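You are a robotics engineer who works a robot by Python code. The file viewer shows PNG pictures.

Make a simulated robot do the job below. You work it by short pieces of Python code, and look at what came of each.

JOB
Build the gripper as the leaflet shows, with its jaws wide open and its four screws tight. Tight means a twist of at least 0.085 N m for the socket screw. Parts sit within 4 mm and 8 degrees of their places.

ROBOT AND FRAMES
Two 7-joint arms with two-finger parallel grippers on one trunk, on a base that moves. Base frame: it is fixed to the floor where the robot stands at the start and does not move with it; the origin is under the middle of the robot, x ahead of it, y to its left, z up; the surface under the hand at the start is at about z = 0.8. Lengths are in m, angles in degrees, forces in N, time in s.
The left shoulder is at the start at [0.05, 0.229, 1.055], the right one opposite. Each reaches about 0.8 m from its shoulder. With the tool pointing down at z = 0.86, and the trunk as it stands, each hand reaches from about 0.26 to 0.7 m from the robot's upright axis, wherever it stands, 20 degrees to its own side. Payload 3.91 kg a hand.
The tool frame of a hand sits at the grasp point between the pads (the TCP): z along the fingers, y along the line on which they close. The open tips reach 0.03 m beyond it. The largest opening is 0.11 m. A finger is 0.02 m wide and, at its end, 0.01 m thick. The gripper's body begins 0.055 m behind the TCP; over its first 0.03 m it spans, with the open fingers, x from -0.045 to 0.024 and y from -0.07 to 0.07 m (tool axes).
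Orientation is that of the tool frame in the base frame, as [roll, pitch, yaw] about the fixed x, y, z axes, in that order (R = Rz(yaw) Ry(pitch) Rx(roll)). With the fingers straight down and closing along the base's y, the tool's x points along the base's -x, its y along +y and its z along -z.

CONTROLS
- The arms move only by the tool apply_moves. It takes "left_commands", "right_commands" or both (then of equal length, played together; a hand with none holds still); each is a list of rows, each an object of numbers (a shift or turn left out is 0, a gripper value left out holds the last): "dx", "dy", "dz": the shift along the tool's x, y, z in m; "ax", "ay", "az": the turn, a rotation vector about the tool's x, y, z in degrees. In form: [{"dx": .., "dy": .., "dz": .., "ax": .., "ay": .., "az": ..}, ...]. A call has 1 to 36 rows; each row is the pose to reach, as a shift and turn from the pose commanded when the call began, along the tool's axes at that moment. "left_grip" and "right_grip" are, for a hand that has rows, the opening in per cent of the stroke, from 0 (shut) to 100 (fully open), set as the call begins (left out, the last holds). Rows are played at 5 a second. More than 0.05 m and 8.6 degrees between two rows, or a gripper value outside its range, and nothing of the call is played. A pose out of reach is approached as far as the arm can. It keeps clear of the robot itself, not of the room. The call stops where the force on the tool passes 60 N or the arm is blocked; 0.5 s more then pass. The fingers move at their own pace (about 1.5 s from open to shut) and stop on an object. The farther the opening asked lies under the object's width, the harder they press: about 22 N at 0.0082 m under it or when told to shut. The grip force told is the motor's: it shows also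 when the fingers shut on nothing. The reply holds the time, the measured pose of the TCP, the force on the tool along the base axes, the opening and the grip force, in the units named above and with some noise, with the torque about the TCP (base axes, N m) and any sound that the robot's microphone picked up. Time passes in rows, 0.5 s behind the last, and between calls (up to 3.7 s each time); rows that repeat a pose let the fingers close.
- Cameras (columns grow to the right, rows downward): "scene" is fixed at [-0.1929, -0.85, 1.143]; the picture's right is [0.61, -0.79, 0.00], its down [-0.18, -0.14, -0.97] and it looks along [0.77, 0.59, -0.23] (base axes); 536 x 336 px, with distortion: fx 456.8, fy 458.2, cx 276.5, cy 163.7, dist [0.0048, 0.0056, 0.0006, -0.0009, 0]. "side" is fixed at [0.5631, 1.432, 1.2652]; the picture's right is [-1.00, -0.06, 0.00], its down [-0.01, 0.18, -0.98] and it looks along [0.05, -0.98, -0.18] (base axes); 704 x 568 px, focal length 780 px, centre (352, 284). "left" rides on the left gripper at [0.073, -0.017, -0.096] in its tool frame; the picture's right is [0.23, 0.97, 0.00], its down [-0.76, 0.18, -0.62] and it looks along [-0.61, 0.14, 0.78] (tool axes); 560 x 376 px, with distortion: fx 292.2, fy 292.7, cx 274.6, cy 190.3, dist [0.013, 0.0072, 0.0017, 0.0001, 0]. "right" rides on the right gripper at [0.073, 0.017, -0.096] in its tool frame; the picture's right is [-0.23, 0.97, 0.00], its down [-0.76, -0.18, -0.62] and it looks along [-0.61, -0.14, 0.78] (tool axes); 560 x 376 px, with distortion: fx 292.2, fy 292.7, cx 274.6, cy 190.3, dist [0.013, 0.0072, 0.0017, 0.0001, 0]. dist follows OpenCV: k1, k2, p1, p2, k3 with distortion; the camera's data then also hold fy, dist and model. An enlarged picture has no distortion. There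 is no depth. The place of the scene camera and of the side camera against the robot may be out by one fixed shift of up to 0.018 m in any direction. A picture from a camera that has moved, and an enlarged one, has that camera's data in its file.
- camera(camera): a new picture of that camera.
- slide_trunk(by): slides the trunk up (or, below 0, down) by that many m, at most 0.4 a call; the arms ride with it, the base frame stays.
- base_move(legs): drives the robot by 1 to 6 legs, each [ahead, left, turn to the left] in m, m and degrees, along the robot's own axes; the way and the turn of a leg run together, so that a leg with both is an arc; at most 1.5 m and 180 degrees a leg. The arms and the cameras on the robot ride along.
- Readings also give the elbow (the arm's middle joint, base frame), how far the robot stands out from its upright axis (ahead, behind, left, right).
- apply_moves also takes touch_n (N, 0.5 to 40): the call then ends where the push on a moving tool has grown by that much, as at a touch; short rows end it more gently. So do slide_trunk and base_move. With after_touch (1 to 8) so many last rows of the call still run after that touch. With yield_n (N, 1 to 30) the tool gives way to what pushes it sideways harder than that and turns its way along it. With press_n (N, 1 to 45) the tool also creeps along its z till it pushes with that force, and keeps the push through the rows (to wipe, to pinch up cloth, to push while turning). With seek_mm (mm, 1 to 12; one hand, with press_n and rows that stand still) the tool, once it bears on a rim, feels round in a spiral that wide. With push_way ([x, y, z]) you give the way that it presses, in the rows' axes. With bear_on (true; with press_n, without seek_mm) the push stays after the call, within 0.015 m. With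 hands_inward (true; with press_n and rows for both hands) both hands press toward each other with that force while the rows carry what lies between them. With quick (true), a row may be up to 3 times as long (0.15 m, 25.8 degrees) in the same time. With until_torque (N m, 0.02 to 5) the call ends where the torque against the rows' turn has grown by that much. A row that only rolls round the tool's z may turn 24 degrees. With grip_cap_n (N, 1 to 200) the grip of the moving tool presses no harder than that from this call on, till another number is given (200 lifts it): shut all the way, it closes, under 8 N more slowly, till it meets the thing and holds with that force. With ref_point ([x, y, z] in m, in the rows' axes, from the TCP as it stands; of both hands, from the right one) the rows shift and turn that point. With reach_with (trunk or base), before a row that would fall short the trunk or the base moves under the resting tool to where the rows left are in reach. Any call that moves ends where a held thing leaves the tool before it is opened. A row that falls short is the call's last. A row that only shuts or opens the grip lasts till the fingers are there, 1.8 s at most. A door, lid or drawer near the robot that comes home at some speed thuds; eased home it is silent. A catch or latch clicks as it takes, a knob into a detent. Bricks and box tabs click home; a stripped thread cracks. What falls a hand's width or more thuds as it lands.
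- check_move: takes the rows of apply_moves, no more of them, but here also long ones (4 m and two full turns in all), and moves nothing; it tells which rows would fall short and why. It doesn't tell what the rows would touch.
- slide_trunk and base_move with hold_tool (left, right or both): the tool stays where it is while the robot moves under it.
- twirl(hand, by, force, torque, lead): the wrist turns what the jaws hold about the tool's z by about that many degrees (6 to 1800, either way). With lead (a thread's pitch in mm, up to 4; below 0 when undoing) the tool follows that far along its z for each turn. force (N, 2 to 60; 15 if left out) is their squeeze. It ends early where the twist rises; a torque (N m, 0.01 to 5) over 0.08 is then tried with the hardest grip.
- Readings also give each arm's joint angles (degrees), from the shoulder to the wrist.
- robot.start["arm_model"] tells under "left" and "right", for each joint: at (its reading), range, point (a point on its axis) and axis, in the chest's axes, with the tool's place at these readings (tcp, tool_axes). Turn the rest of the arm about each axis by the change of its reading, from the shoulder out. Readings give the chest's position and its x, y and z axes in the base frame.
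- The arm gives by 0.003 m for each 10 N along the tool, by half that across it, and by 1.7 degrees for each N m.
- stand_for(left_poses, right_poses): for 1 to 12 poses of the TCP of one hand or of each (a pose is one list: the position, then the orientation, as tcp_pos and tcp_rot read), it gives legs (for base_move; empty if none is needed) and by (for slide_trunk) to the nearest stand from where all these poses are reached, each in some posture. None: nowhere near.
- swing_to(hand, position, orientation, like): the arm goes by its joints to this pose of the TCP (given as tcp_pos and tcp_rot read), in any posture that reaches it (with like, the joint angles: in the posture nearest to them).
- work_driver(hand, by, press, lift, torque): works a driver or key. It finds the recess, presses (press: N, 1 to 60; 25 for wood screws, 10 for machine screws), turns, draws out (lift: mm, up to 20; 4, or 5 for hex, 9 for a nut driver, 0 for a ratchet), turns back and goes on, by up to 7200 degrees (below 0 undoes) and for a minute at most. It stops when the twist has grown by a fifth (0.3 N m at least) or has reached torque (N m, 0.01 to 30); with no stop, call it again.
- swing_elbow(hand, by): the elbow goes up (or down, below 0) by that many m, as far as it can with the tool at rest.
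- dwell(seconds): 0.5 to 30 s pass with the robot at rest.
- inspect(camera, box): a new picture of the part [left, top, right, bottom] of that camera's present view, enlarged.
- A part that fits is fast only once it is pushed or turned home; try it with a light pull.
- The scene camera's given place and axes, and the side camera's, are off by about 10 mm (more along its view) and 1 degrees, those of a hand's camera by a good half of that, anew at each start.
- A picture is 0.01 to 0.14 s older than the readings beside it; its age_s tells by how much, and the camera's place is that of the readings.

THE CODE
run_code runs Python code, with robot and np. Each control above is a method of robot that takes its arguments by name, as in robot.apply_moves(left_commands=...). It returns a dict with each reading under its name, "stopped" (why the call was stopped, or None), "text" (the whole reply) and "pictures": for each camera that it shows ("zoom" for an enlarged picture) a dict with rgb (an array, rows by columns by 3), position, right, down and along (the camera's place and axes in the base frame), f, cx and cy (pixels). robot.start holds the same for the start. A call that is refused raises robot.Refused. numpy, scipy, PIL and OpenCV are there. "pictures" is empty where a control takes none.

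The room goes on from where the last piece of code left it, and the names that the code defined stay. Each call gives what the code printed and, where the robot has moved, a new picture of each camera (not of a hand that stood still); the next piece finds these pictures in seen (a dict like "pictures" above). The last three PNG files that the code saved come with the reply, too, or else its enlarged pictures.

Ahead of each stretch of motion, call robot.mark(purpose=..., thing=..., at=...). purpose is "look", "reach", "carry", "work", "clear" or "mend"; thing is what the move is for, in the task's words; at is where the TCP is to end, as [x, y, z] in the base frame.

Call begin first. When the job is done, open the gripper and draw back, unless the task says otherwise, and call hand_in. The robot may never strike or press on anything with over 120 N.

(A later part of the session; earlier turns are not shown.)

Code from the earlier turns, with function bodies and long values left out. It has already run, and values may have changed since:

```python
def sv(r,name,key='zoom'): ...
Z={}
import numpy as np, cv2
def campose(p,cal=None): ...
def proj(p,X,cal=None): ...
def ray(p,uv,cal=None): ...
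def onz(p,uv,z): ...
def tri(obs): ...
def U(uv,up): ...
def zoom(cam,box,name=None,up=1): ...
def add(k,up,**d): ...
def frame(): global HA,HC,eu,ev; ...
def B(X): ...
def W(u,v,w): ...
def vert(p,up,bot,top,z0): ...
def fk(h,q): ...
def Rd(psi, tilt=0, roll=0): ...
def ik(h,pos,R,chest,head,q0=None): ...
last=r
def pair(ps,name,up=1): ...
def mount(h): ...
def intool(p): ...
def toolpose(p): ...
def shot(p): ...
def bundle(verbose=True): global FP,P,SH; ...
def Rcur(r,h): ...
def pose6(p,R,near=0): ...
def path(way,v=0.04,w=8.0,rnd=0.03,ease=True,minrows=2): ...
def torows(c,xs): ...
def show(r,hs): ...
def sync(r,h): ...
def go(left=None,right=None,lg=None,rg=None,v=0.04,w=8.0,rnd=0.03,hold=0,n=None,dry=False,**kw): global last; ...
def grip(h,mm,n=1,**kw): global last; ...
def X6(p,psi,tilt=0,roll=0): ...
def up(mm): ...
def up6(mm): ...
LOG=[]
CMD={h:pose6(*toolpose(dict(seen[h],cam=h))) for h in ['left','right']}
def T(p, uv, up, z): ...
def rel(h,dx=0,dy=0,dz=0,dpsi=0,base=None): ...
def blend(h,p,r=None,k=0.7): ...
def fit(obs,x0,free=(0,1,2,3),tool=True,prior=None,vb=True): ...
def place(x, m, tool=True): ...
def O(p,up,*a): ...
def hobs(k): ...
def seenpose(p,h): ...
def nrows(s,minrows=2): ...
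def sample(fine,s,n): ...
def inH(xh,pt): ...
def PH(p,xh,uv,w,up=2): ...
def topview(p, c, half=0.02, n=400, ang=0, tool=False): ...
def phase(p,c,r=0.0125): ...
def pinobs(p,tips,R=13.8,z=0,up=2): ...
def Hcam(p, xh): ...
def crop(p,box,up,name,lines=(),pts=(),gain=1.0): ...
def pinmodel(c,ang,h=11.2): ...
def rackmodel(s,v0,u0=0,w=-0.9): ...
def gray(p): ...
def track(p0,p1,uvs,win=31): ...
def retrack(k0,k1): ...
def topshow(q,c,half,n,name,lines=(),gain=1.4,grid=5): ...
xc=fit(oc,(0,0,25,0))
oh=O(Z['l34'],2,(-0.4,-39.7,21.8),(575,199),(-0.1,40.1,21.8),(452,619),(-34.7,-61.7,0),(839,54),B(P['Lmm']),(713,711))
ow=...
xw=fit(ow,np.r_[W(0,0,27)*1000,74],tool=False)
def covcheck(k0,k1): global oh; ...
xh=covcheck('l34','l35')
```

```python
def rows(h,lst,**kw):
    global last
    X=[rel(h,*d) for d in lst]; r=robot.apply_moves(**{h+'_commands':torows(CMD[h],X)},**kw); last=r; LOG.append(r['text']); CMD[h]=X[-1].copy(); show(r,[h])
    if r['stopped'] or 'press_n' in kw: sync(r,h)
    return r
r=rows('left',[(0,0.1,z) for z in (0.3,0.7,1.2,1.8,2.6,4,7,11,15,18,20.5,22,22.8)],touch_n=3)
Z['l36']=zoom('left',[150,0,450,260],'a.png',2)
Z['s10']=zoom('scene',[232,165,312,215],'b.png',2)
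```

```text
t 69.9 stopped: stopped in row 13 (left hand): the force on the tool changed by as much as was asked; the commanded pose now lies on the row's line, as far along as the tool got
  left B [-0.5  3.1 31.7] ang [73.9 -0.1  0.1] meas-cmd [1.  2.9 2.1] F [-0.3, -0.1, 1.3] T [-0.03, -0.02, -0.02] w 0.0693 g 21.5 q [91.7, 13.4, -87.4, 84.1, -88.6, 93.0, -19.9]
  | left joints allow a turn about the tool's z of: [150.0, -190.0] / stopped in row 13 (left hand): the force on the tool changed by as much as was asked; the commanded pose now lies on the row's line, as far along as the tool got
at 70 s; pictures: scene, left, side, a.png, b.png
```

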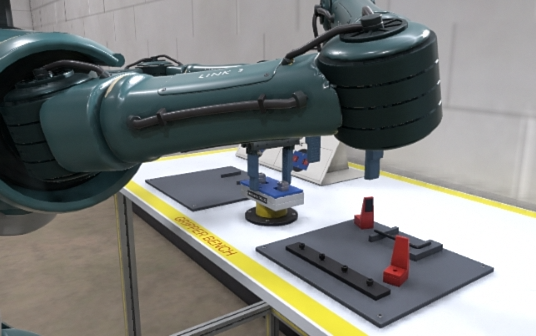

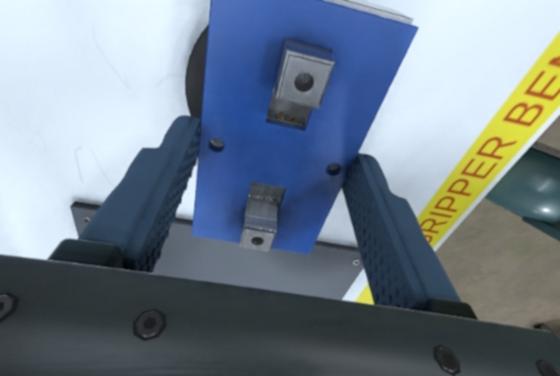

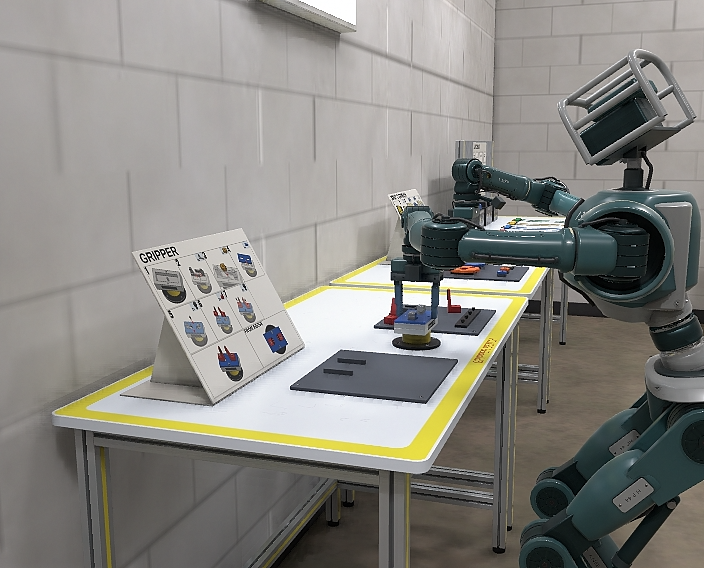

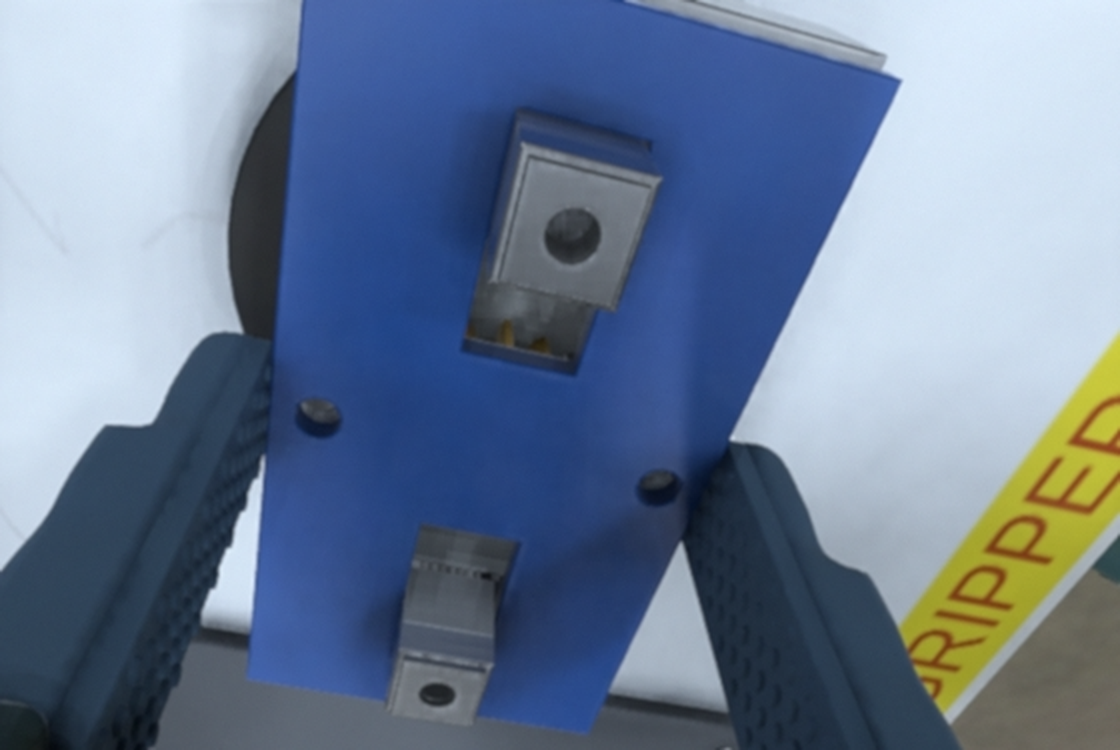

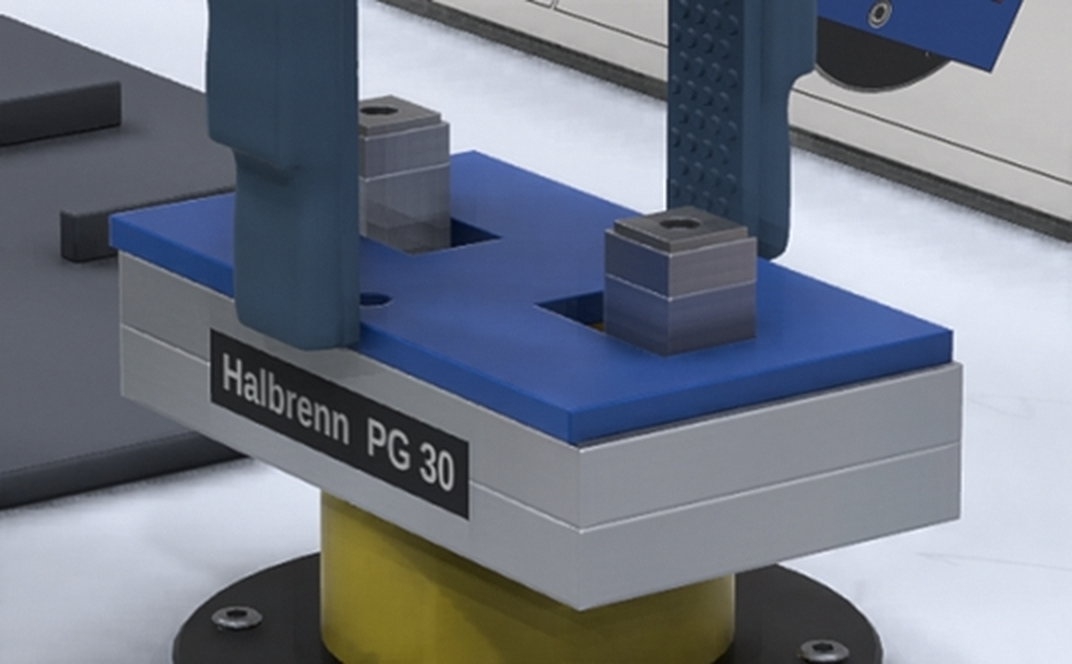

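```python
Z['d7']=zoom('side',[388,295,448,343],'a.png',1.4)
Z['l37']=zoom('left',[300,0,440,60],'b.png',2)
ow=O(Z['s10'],2,(61.75,34.7,0),(110,216),(-61.75,34.7,0),(572,412),(-61.75,-34.7,0),(952,331),(61.75,-34.7,0),(474,150),(-61.75,34.7,-5),(572,445),(61.75,34.7,-5),(111,245))
xw=fit(ow,np.r_[W(0,0,5)*1000,74],free=(0,1,3),tool=False); print(B(xw[:3]/1000),xw[3]-HA-90)
print('housing corners',[B(onz(Z['s10'],U(uv,2),HC[2])) for uv in [(580,449),(962,364),(120,251)]])
print('posts',B(onz(Z['s10'],U((680,224),2),HC[2]+0.0218)),B(onz(Z['s10'],U((381,110),2),HC[2]+0.0218)),'before',B(onz(Z['s7'],U((678,296),2),HC[2]+0.0218)))
print('hand: housing corner in cover frame',PH(Z['l36'],xc,(887,57),-5),'posts',PH(Z['l36'],xc,(573,235),16.8),PH(Z['l36'],xc,(437,694),16.8))
```

```text
fit [ 516.11 -291.25  867.49   74.07    0.      0.  ] res [0.6 0.2 1.  0.6 0.4 1. ]
[-0.5  1.8  5. ] 0.05531191672616842
housing corners [array([-35.1, -61.9,   0. ]), array([ 34.7, -61.8,   0. ]), array([-35.4,  60.8,   0. ])]
posts [ -0.1 -38.5  21.8] [ 0.5 40.7 21.8] before [  0.1 -39.1  21.8]
hand: housing corner in cover frame [-63.17  33.95  -5.  ] posts [-40.68  -0.5   16.8 ] [38.38 -0.58 16.8 ]
at 70 s; pictures: a.png, b.png
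```

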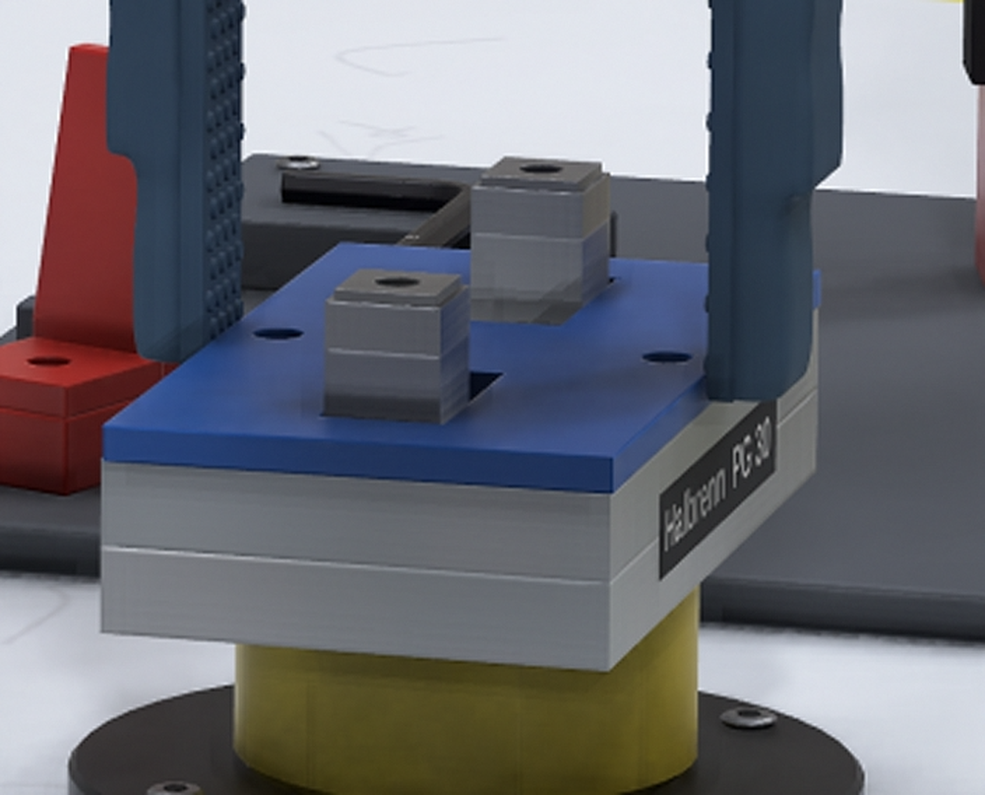

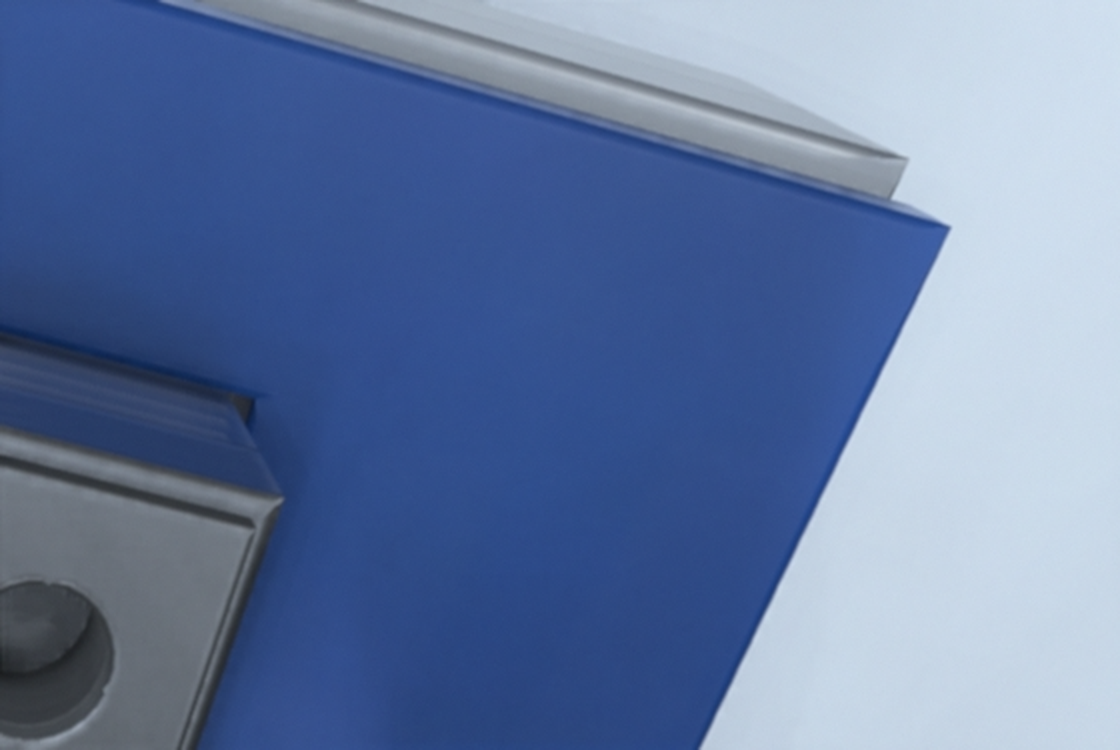

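```python
print(PH(Z['l37'],xc,(908,158),-5),PH(Z['l37'],xc,(891,199),-5),PH(Z['l37'],xc,(950,228),0))
r=go(left=[rel('left',1.7,-0.2,-0.1)],n=4)
Z['l38']=zoom('left',[300,0,440,60],'a.png',2)
Z['s11']=zoom('scene',[232,165,312,215],'b.png',2)
```

```text
[-63.34  33.94  -5.  ] [-61.74  34.03  -5.  ] [-61.69  34.86   0.  ]
t 71.0 stopped: None
  left B [ 0.2 -0.2 31.9] ang [73.9 -0.1  0.1] meas-cmd [-0.  -1.7  0.1] F [0.4, 0.7, -0.8] T [0.04, 0.0, -0.01] w 0.0693 g 22.2 q [91.7, 12.9, -87.4, 83.7, -88.5, 93.1, -19.8]
  | left joints allow a turn about the tool's z of: [150.0, -190.0]
at 71 s; pictures: scene, side, a.png, b.png
```

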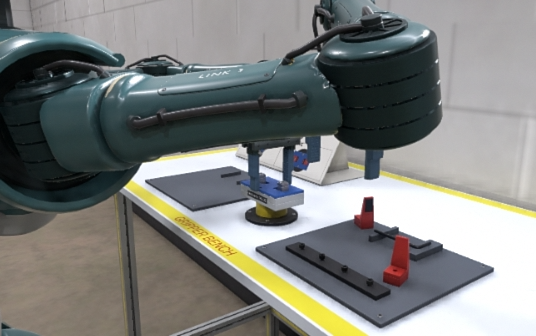

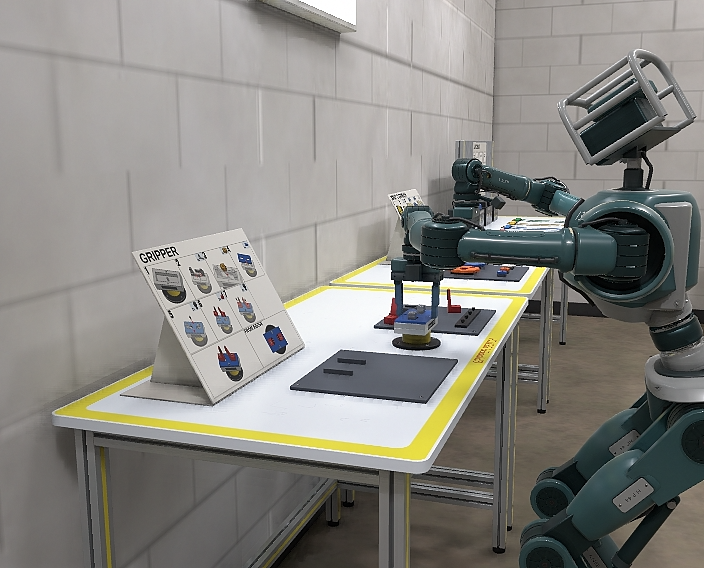

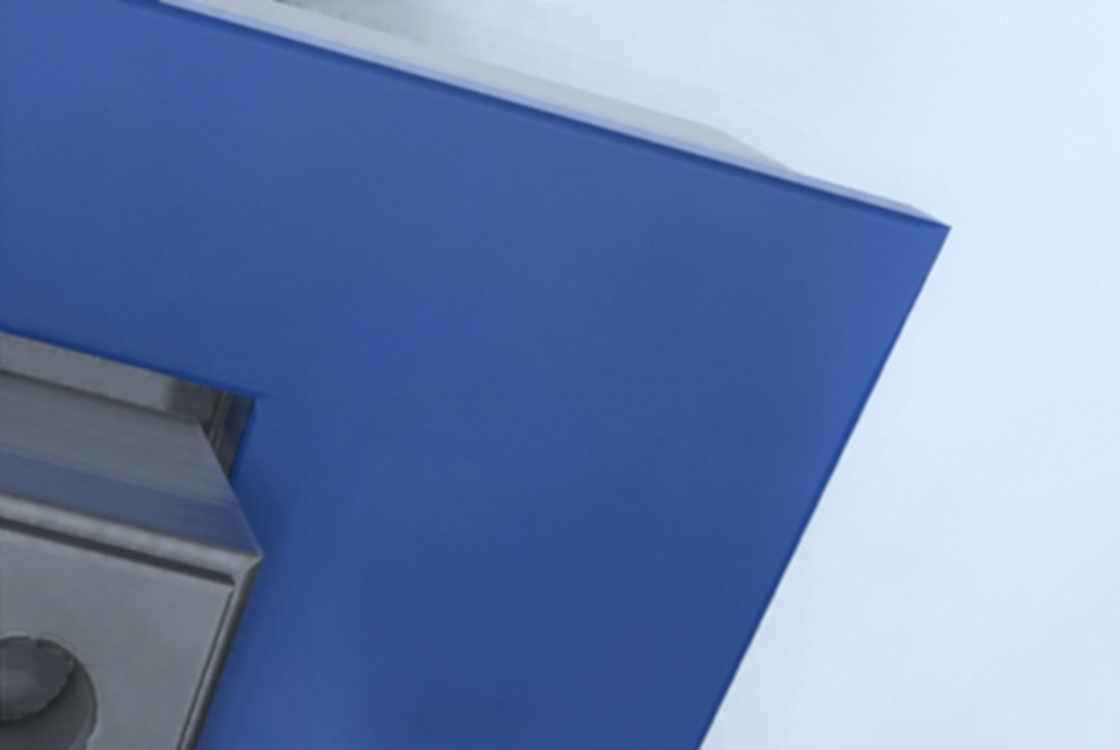

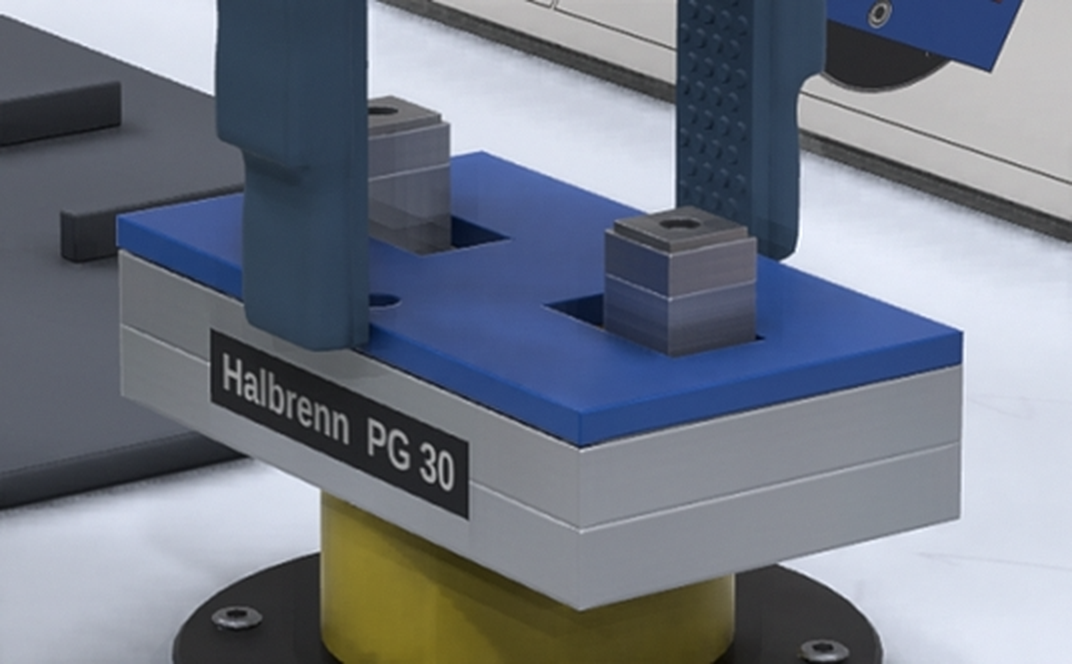

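```python
for a,b,w in [((733,75),(718,131),-29),((284,497),(264,554),15.5),((252,525),(234,583),16.8)]:
    print(PH(Z['l38'],xc,b,w)-PH(Z['l37'],xc,a,w))
Z['d8']=zoom('side',[388,295,448,343],'a.png',1.4)
pair([zoom('left',[190,125,245,162]),zoom('left',[305,150,360,187])],'b.png')
```

```text
[2.47 0.42 0.  ]
[2.22 0.   0.  ]
[2.24 0.07 0.  ]
at 71 s; pictures: a.png, b.png
```

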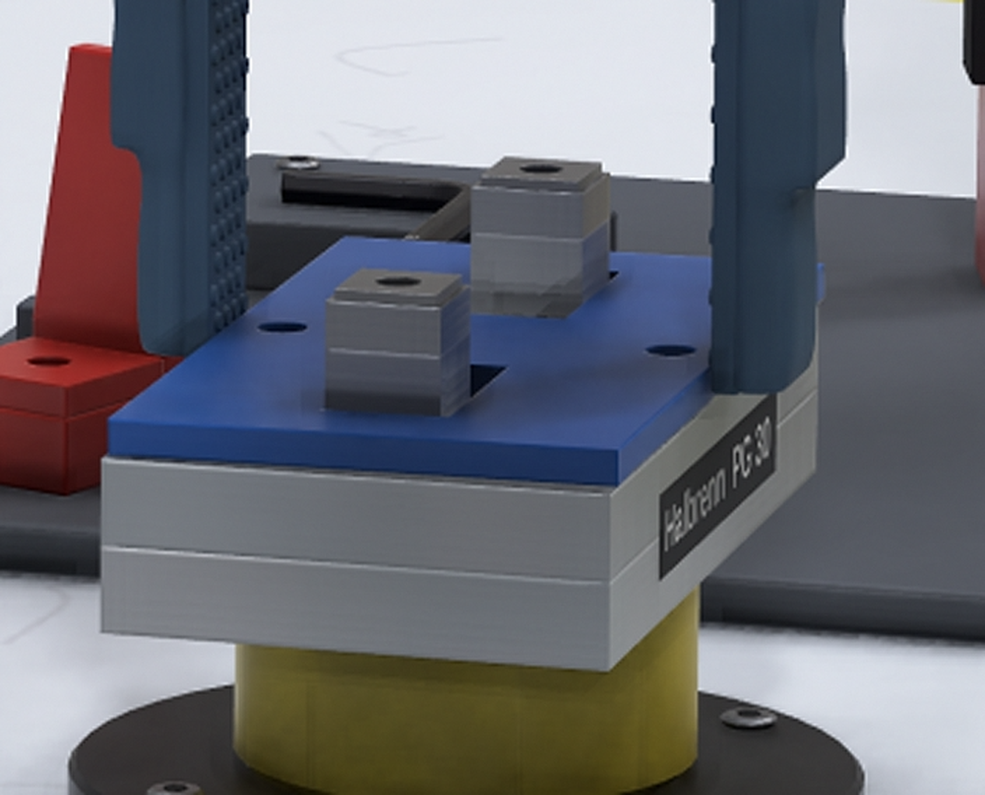

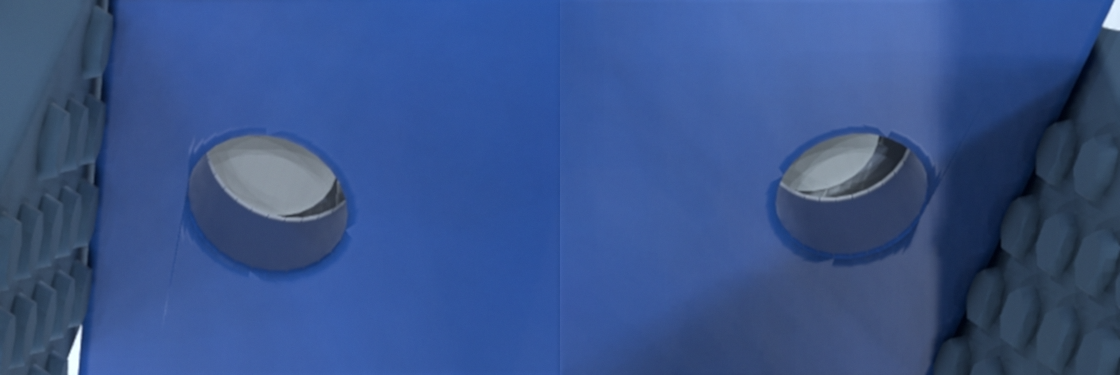

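```python
r=go(left=[rel('left',-0.45,-0.7,0.35)],n=4)
Z['d9']=zoom('side',[388,295,448,343],'a.png',1.4)
pair([zoom('left',[190,125,245,162]),zoom('left',[305,150,360,187])],'b.png')
Z['l39']=zoom('left',[300,0,440,60],'c.png',2)
```

```text
t 71.9 stopped: None
  left B [ 0.5  0.5 32.8] ang [73.9 -0.1  0.2] meas-cmd [-0.3 -1.3  1.3] F [0.3, 0.3, -1.4] T [0.0, -0.01, -0.01] w 0.0693 g 21.9 q [91.8, 12.8, -87.4, 83.3, -88.4, 93.2, -20.1]
  | left joints allow a turn about the tool's z of: [150.0, -190.0]
at 72 s; pictures: scene, side, a.png, b.png, c.png
```

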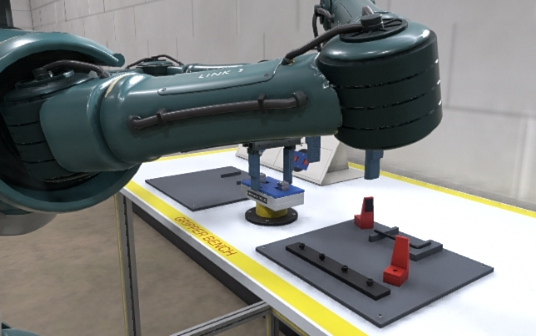

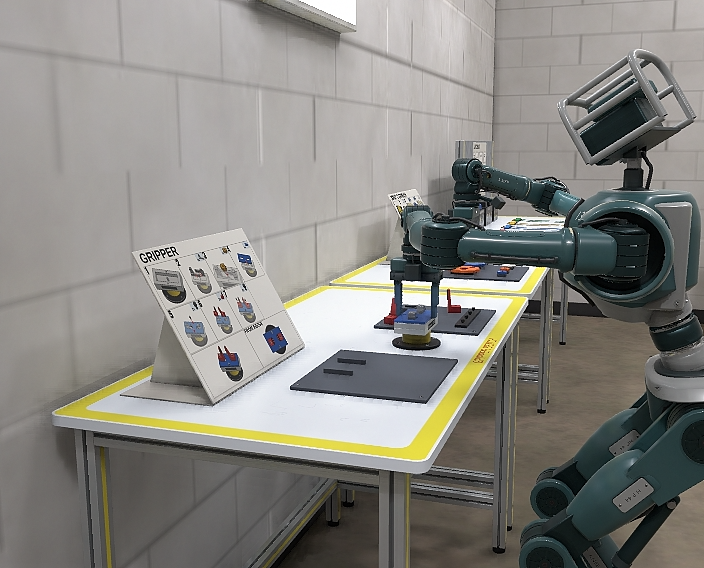

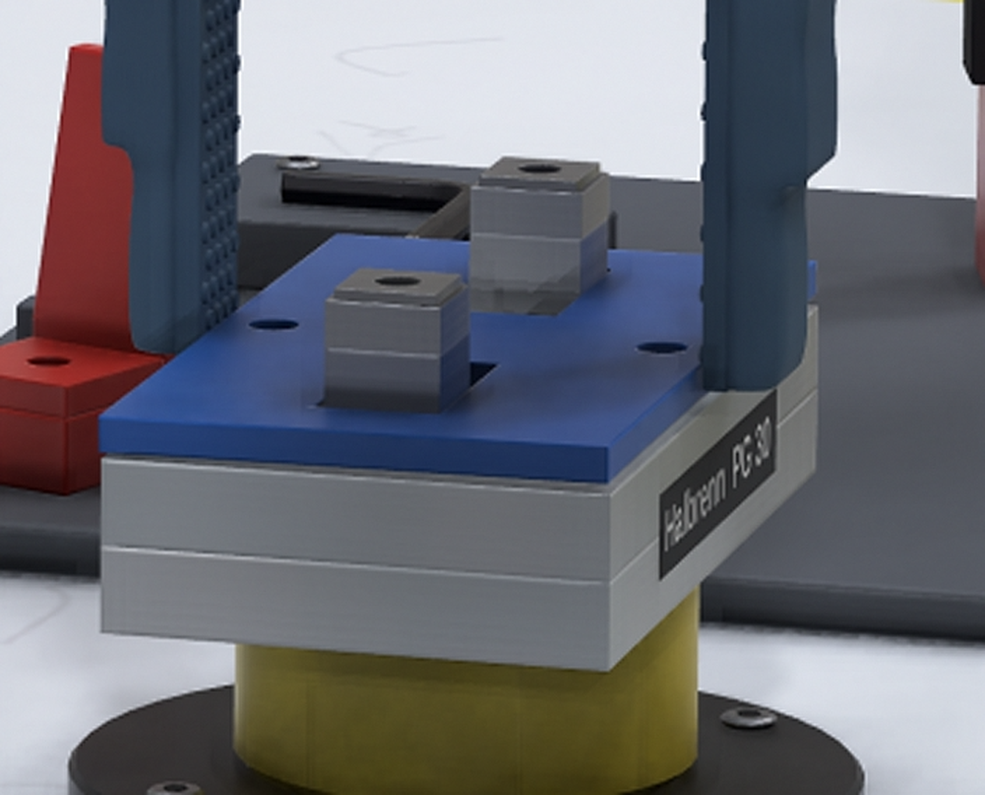

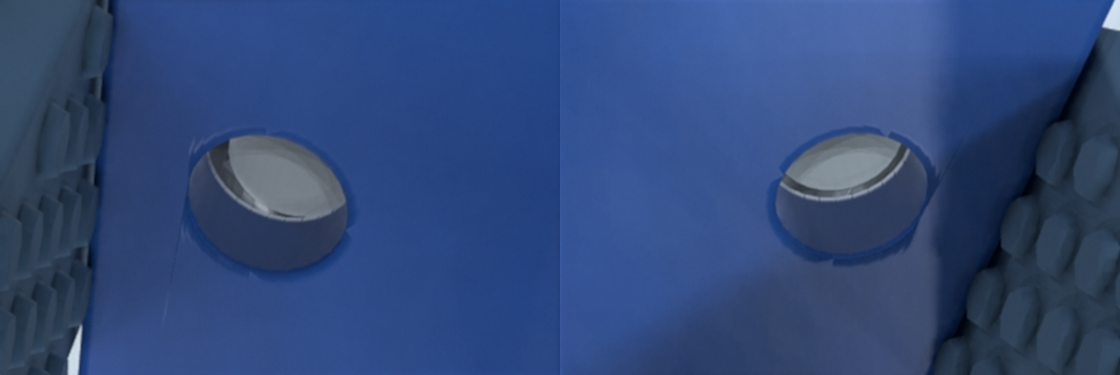

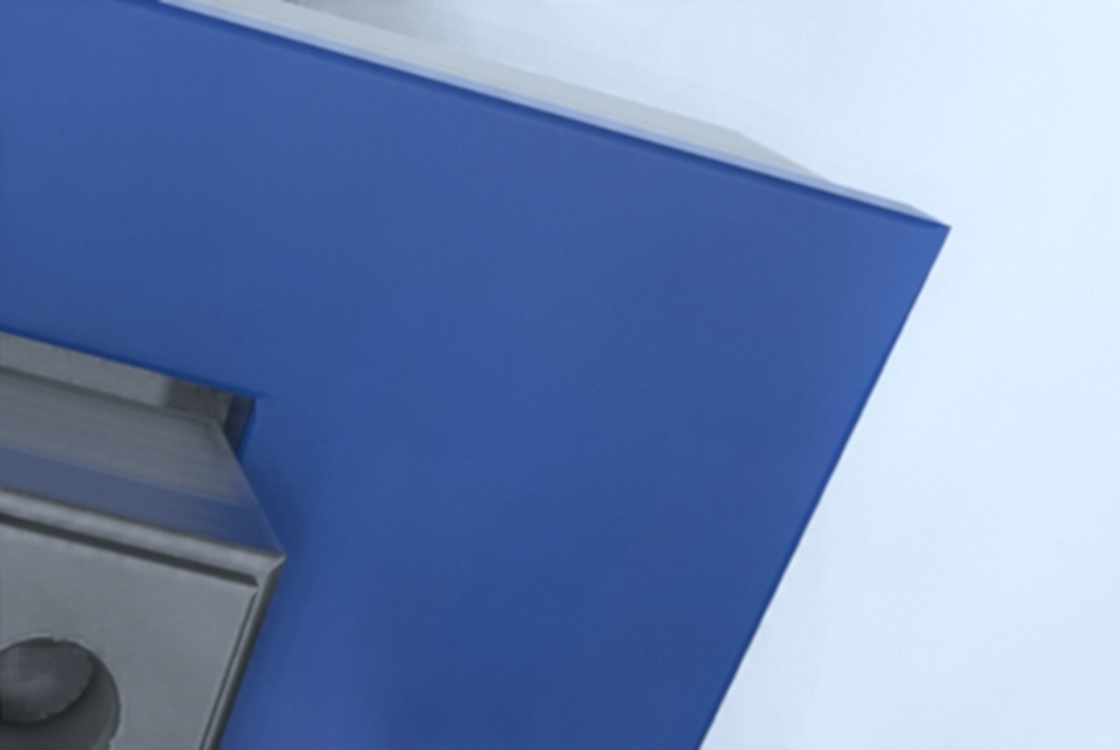

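```python
r=go(left=[rel('left',-0.15,0.2,0.8)],n=3)
Z['d10']=zoom('side',[388,295,448,343],'a.png',1.4)
pair([zoom('left',[190,125,245,162]),zoom('left',[305,150,360,187])],'b.png')
```

```text
t 72.7 stopped: None
  left B [ 0.3  0.7 31.2] ang [73.9 -0.1  0. ] meas-cmd [-0.3 -1.3  0.5] F [-1.0, 1.0, 2.2] T [0.02, -0.06, 0.01] w 0.0693 g 21.8 q [91.7, 12.9, -87.4, 83.4, -88.6, 93.0, -20.1]
  | left joints allow a turn about the tool's z of: [150.0, -190.0]
at 73 s; pictures: scene, side, a.png, b.png
```

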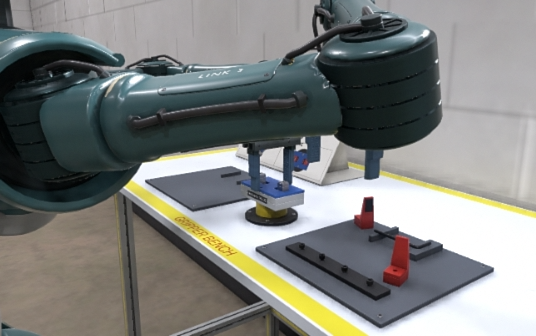

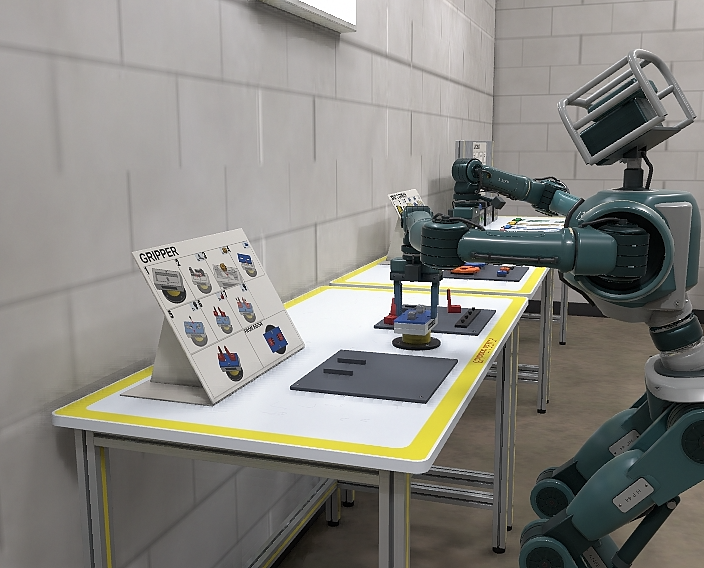

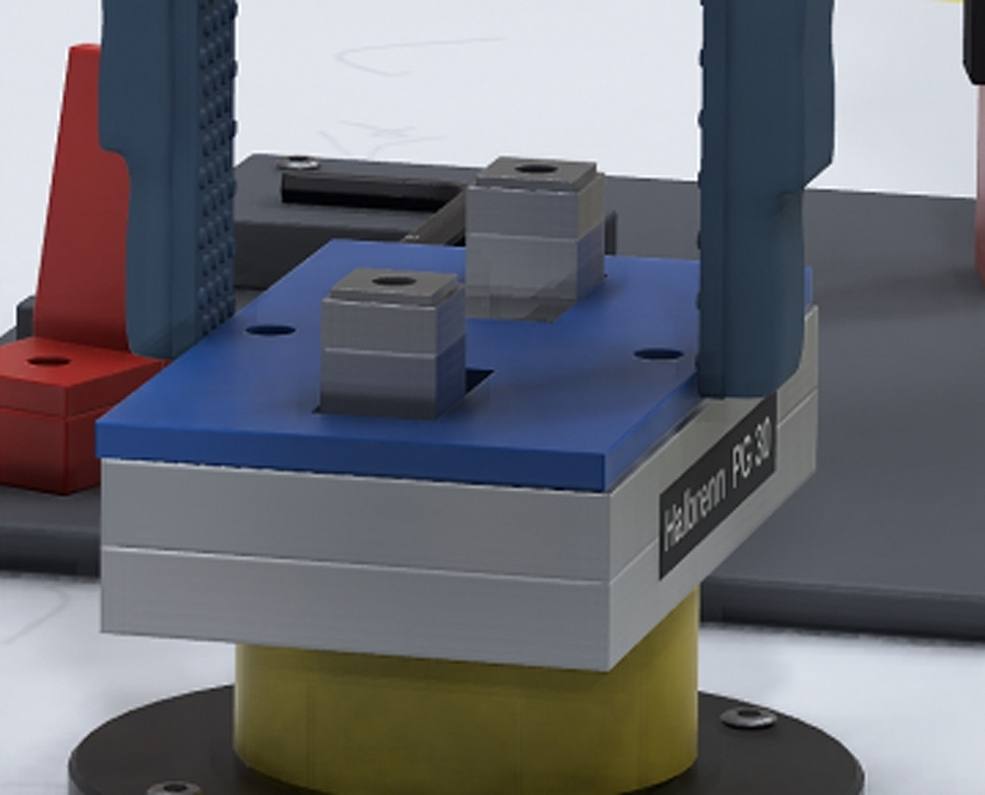

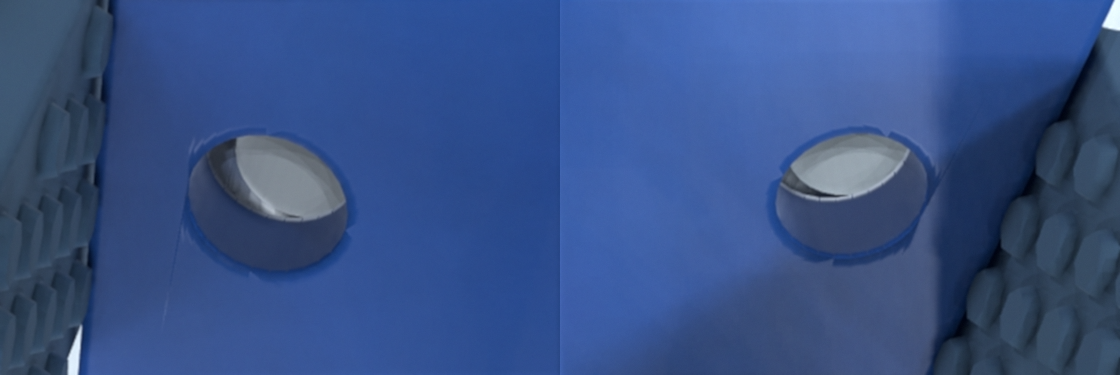

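```python
robot.mark(purpose='work',thing='cover',at=list(W(0,0,25)))
grip('left',76)
go(left=[rel('left',0,0.5,7)],n=3)
grip('left',62,n=2)
Z['d11']=zoom('side',[388,295,448,343],'a.png',1.4)
pair([zoom('left',[185,130,240,167]),zoom('left',[308,157,363,194])],'b.png')
Z['s12']=zoom('scene',[232,165,312,215],'c.png',2)
```

```text
t 73.7 stopped: None
  left B [ 0.6  0.3 28.9] ang [73.9 -0.   0. ] meas-cmd [-0.1 -1.7 -1.8] F [0.4, -0.2, 0.4] T [0.02, -0.03, 0.02] w 0.0763 g 0.2 q [91.6, 13.0, -87.5, 83.6, -88.8, 92.9, -20.0]
  | left joints allow a turn about the tool's z of: [150.0, -190.0]
t 74.7 stopped: None
  left B [-0.1  0.4 23.2] ang [73.9 -0.   0. ] meas-cmd [-0.3 -1.6 -0.5] F [-0.5, 0.2, -1.2] T [0.01, 0.01, 0.02] w 0.0763 g 0.0 q [90.9, 13.1, -88.0, 84.0, -89.4, 92.2, -19.8]
  | left joints allow a turn about the tool's z of: [150.0, -190.0]
t 75.4 stopped: None
  left B [-0.2  0.5 23.1] ang [73.9 -0.   0. ] meas-cmd [-0.3 -1.5 -0.6] F [-1.0, 1.0, 0.1] T [-0.03, 0.0, 0.0] w 0.0702 g 22.0 q [90.9, 13.1, -88.0, 84.0, -89.4, 92.2, -19.8]
  | left joints allow a turn about the tool's z of: [150.0, -190.0]
at 75 s; pictures: scene, left, side, a.png, b.png, c.png
```

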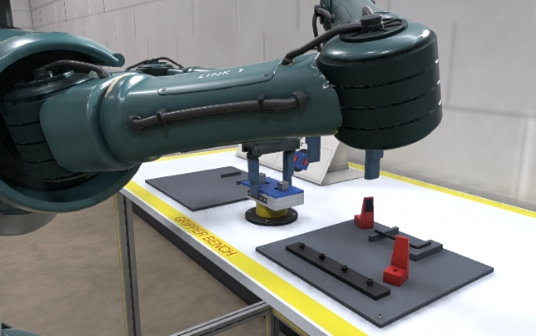

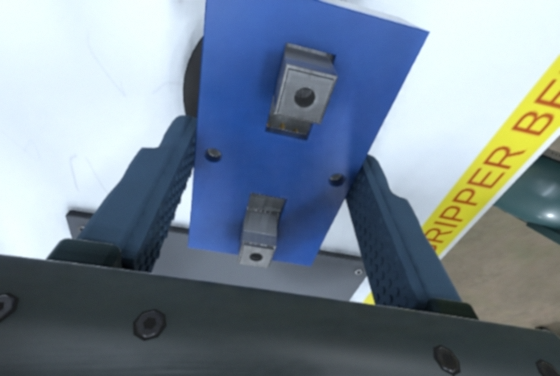

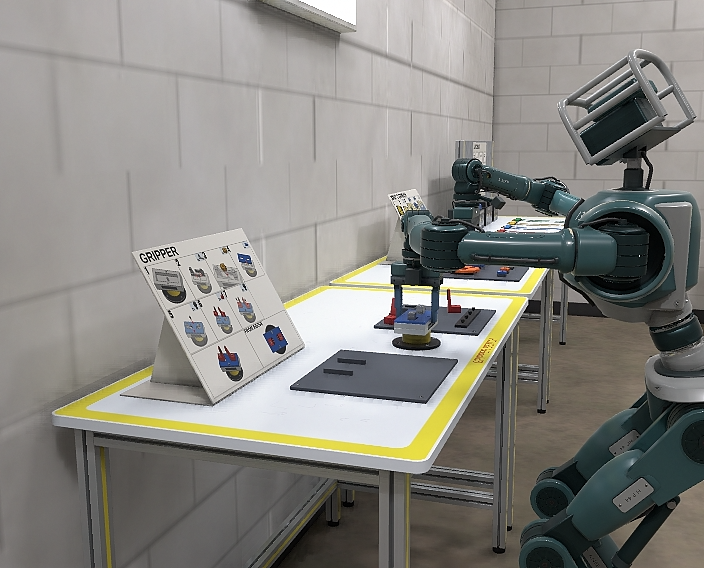

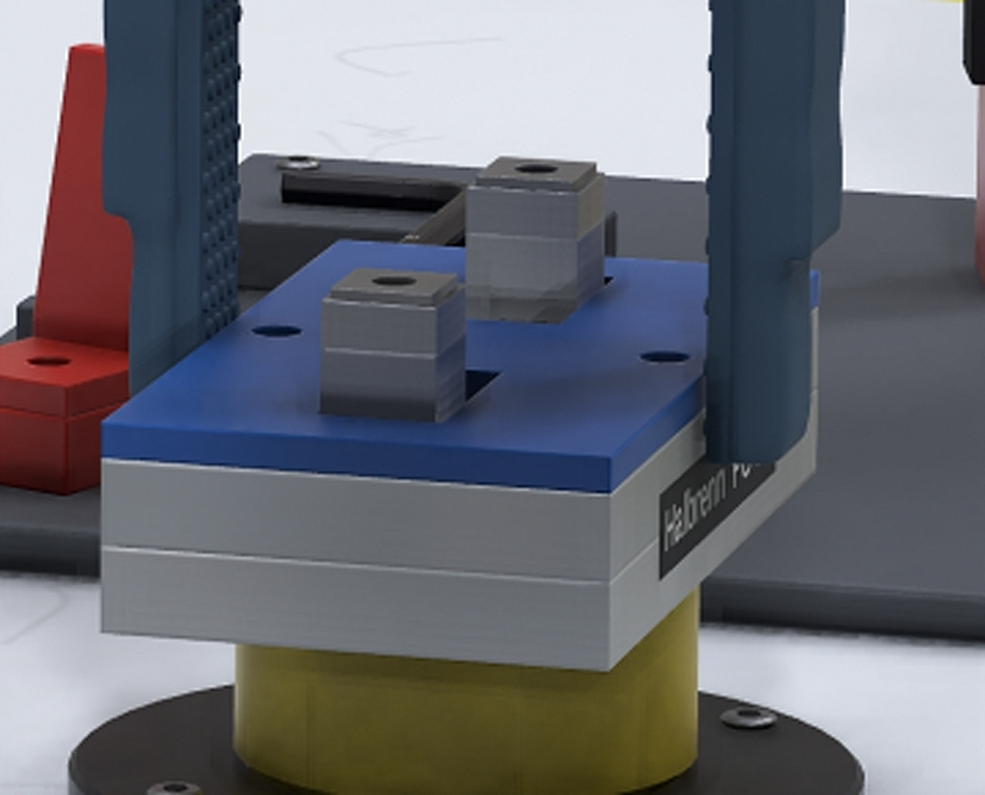

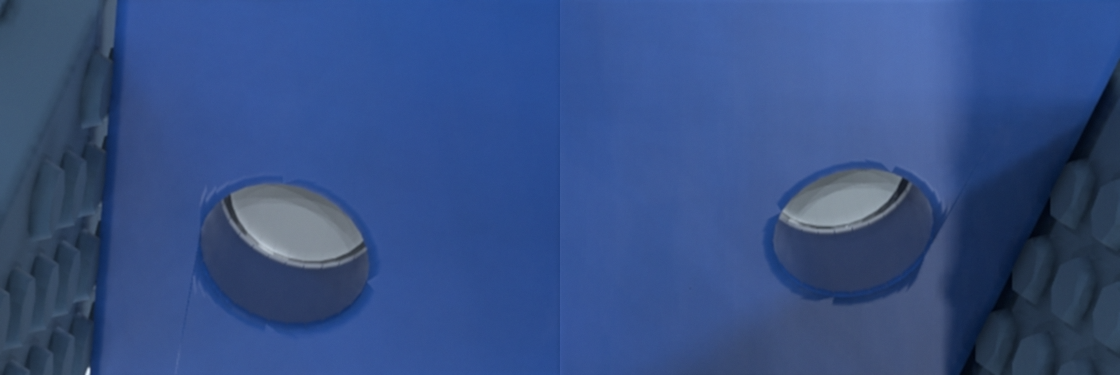

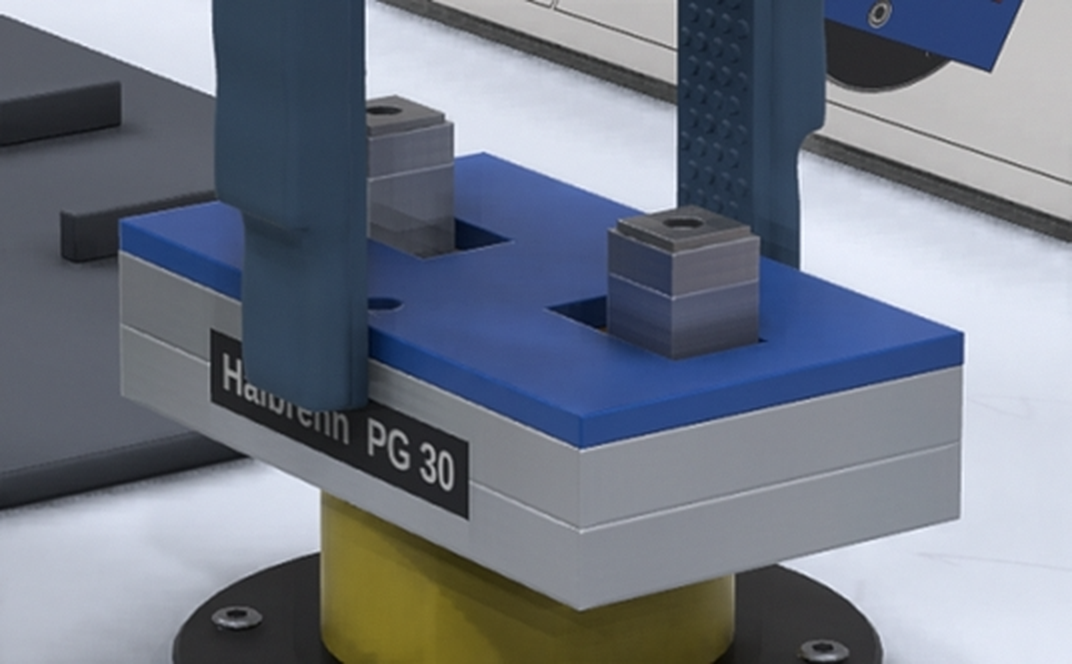

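```python
robot.mark(purpose='clear',thing='cover',at=list(W(-20,270,130)))
grip('left',84)
c=CMD['left']; tl=X6(W(-20,270,130),74)
ts=X6(P['s1']+up(29+10),HA)
robot.mark(purpose='reach',thing='first screw',at=list(ts[:3]))
go(left=[c+up6(60),X6(W(-10,120,115),74),tl],right=[ts+up6(50),ts+up6(18),ts],rg=26,v=0.035)
Z['r6']=zoom('right',[225,95,345,175],'a.png',2)
print('seen-cmd',((seenpose(Z['r6'],'right')-CMD['right'])[:3]*1000).round(1))
```

```text
t 76.0 stopped: None
  left B [-0.2  0.5 23.1] ang [73.9 -0.   0. ] meas-cmd [-0.3 -1.5 -0.6] F [0.6, -0.5, 0.1] T [-0.02, -0.03, -0.02] w 0.0839 g 0.1 q [90.9, 13.2, -88.0, 84.0, -89.4, 92.2, -19.8]
  | left joints allow a turn about the tool's z of: [150.0, -190.0]
t 79.1 stopped: None
  left B [-21.4 268.7 128.3] ang [73.9 -0.1 -0. ] meas-cmd [-1.7 -0.8 -1.7] F [-0.5, -0.3, 0.3] T [-0.01, 0.02, 0.01] w 0.0839 g 0.0 q [99.9, 53.9, -80.0, 99.0, -81.1, 106.6, -43.8]
  right B [-7.000e+01 -1.858e+02  1.000e-01] ang [-15.9  -0.1  -0. ] meas-cmd [ 0.  -1.1 -0.5] F [-0.2, -0.1, -0.3] T [0.0, 0.01, -0.02] w 0.0259 g 0.1 q [92.1, 49.3, -92.9, 116.5, -89.3, 88.2, -112.4]
  | left joints allow a turn about the tool's z of: [130.0, -210.0] / right joints allow a turn about the tool's z of: [280.0, -60.0]
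seen-cmd [-0.1 -0.  -2.6]
at 79 s; pictures: scene, right, left, side, a.png
```

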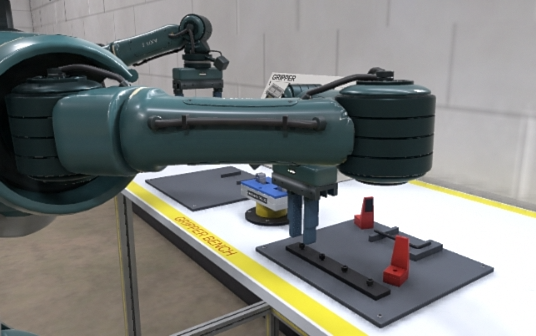

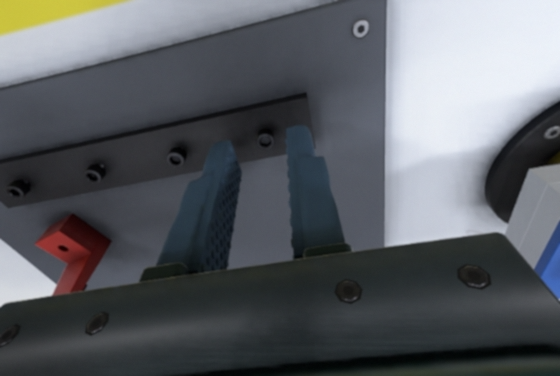

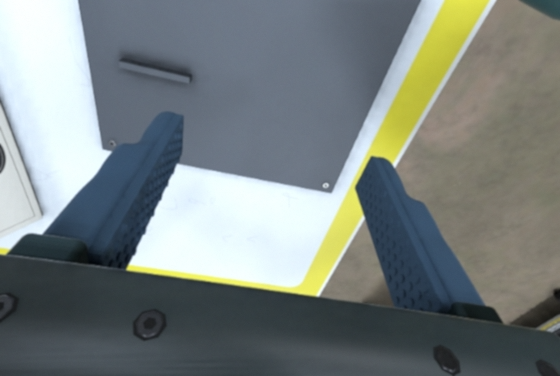

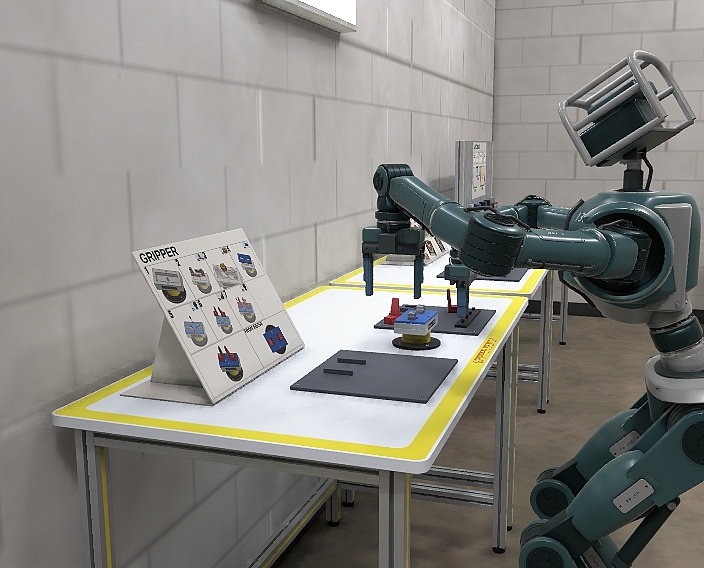

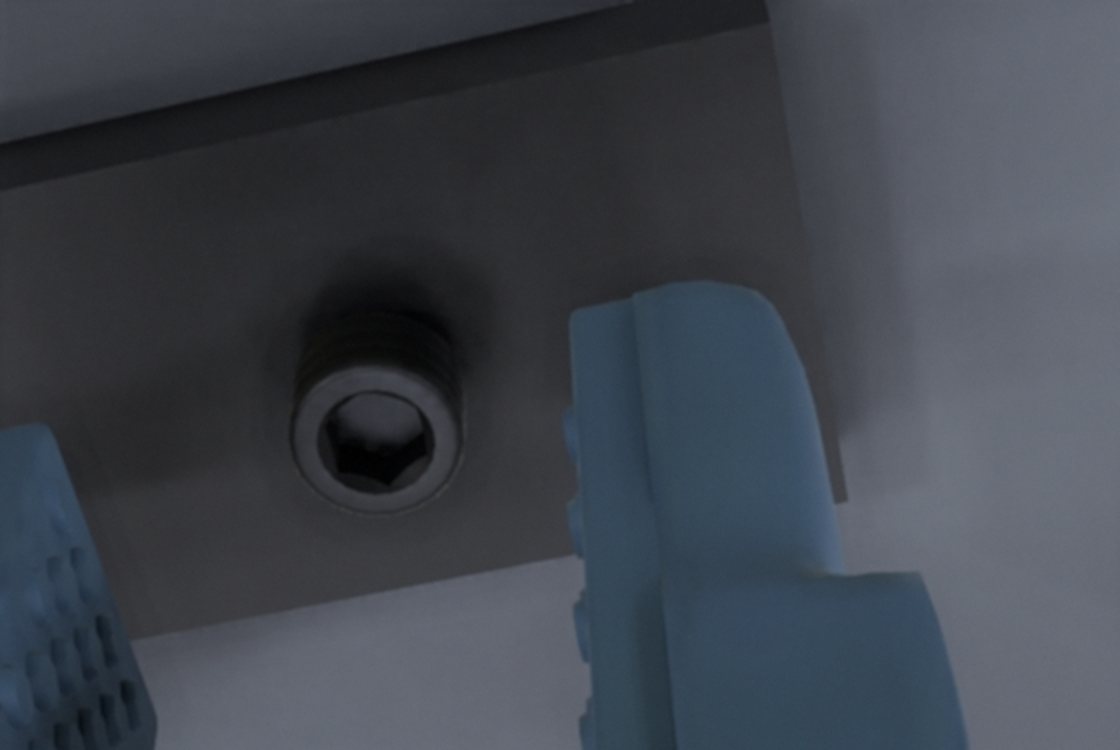

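```python
Z['r7']=zoom('right',[0,10,390,270],'a.png',2)
Z['s13']=zoom('scene',[275,225,335,263],'b.png',2)
```

```text
at 79 s; pictures: a.png, b.png
```

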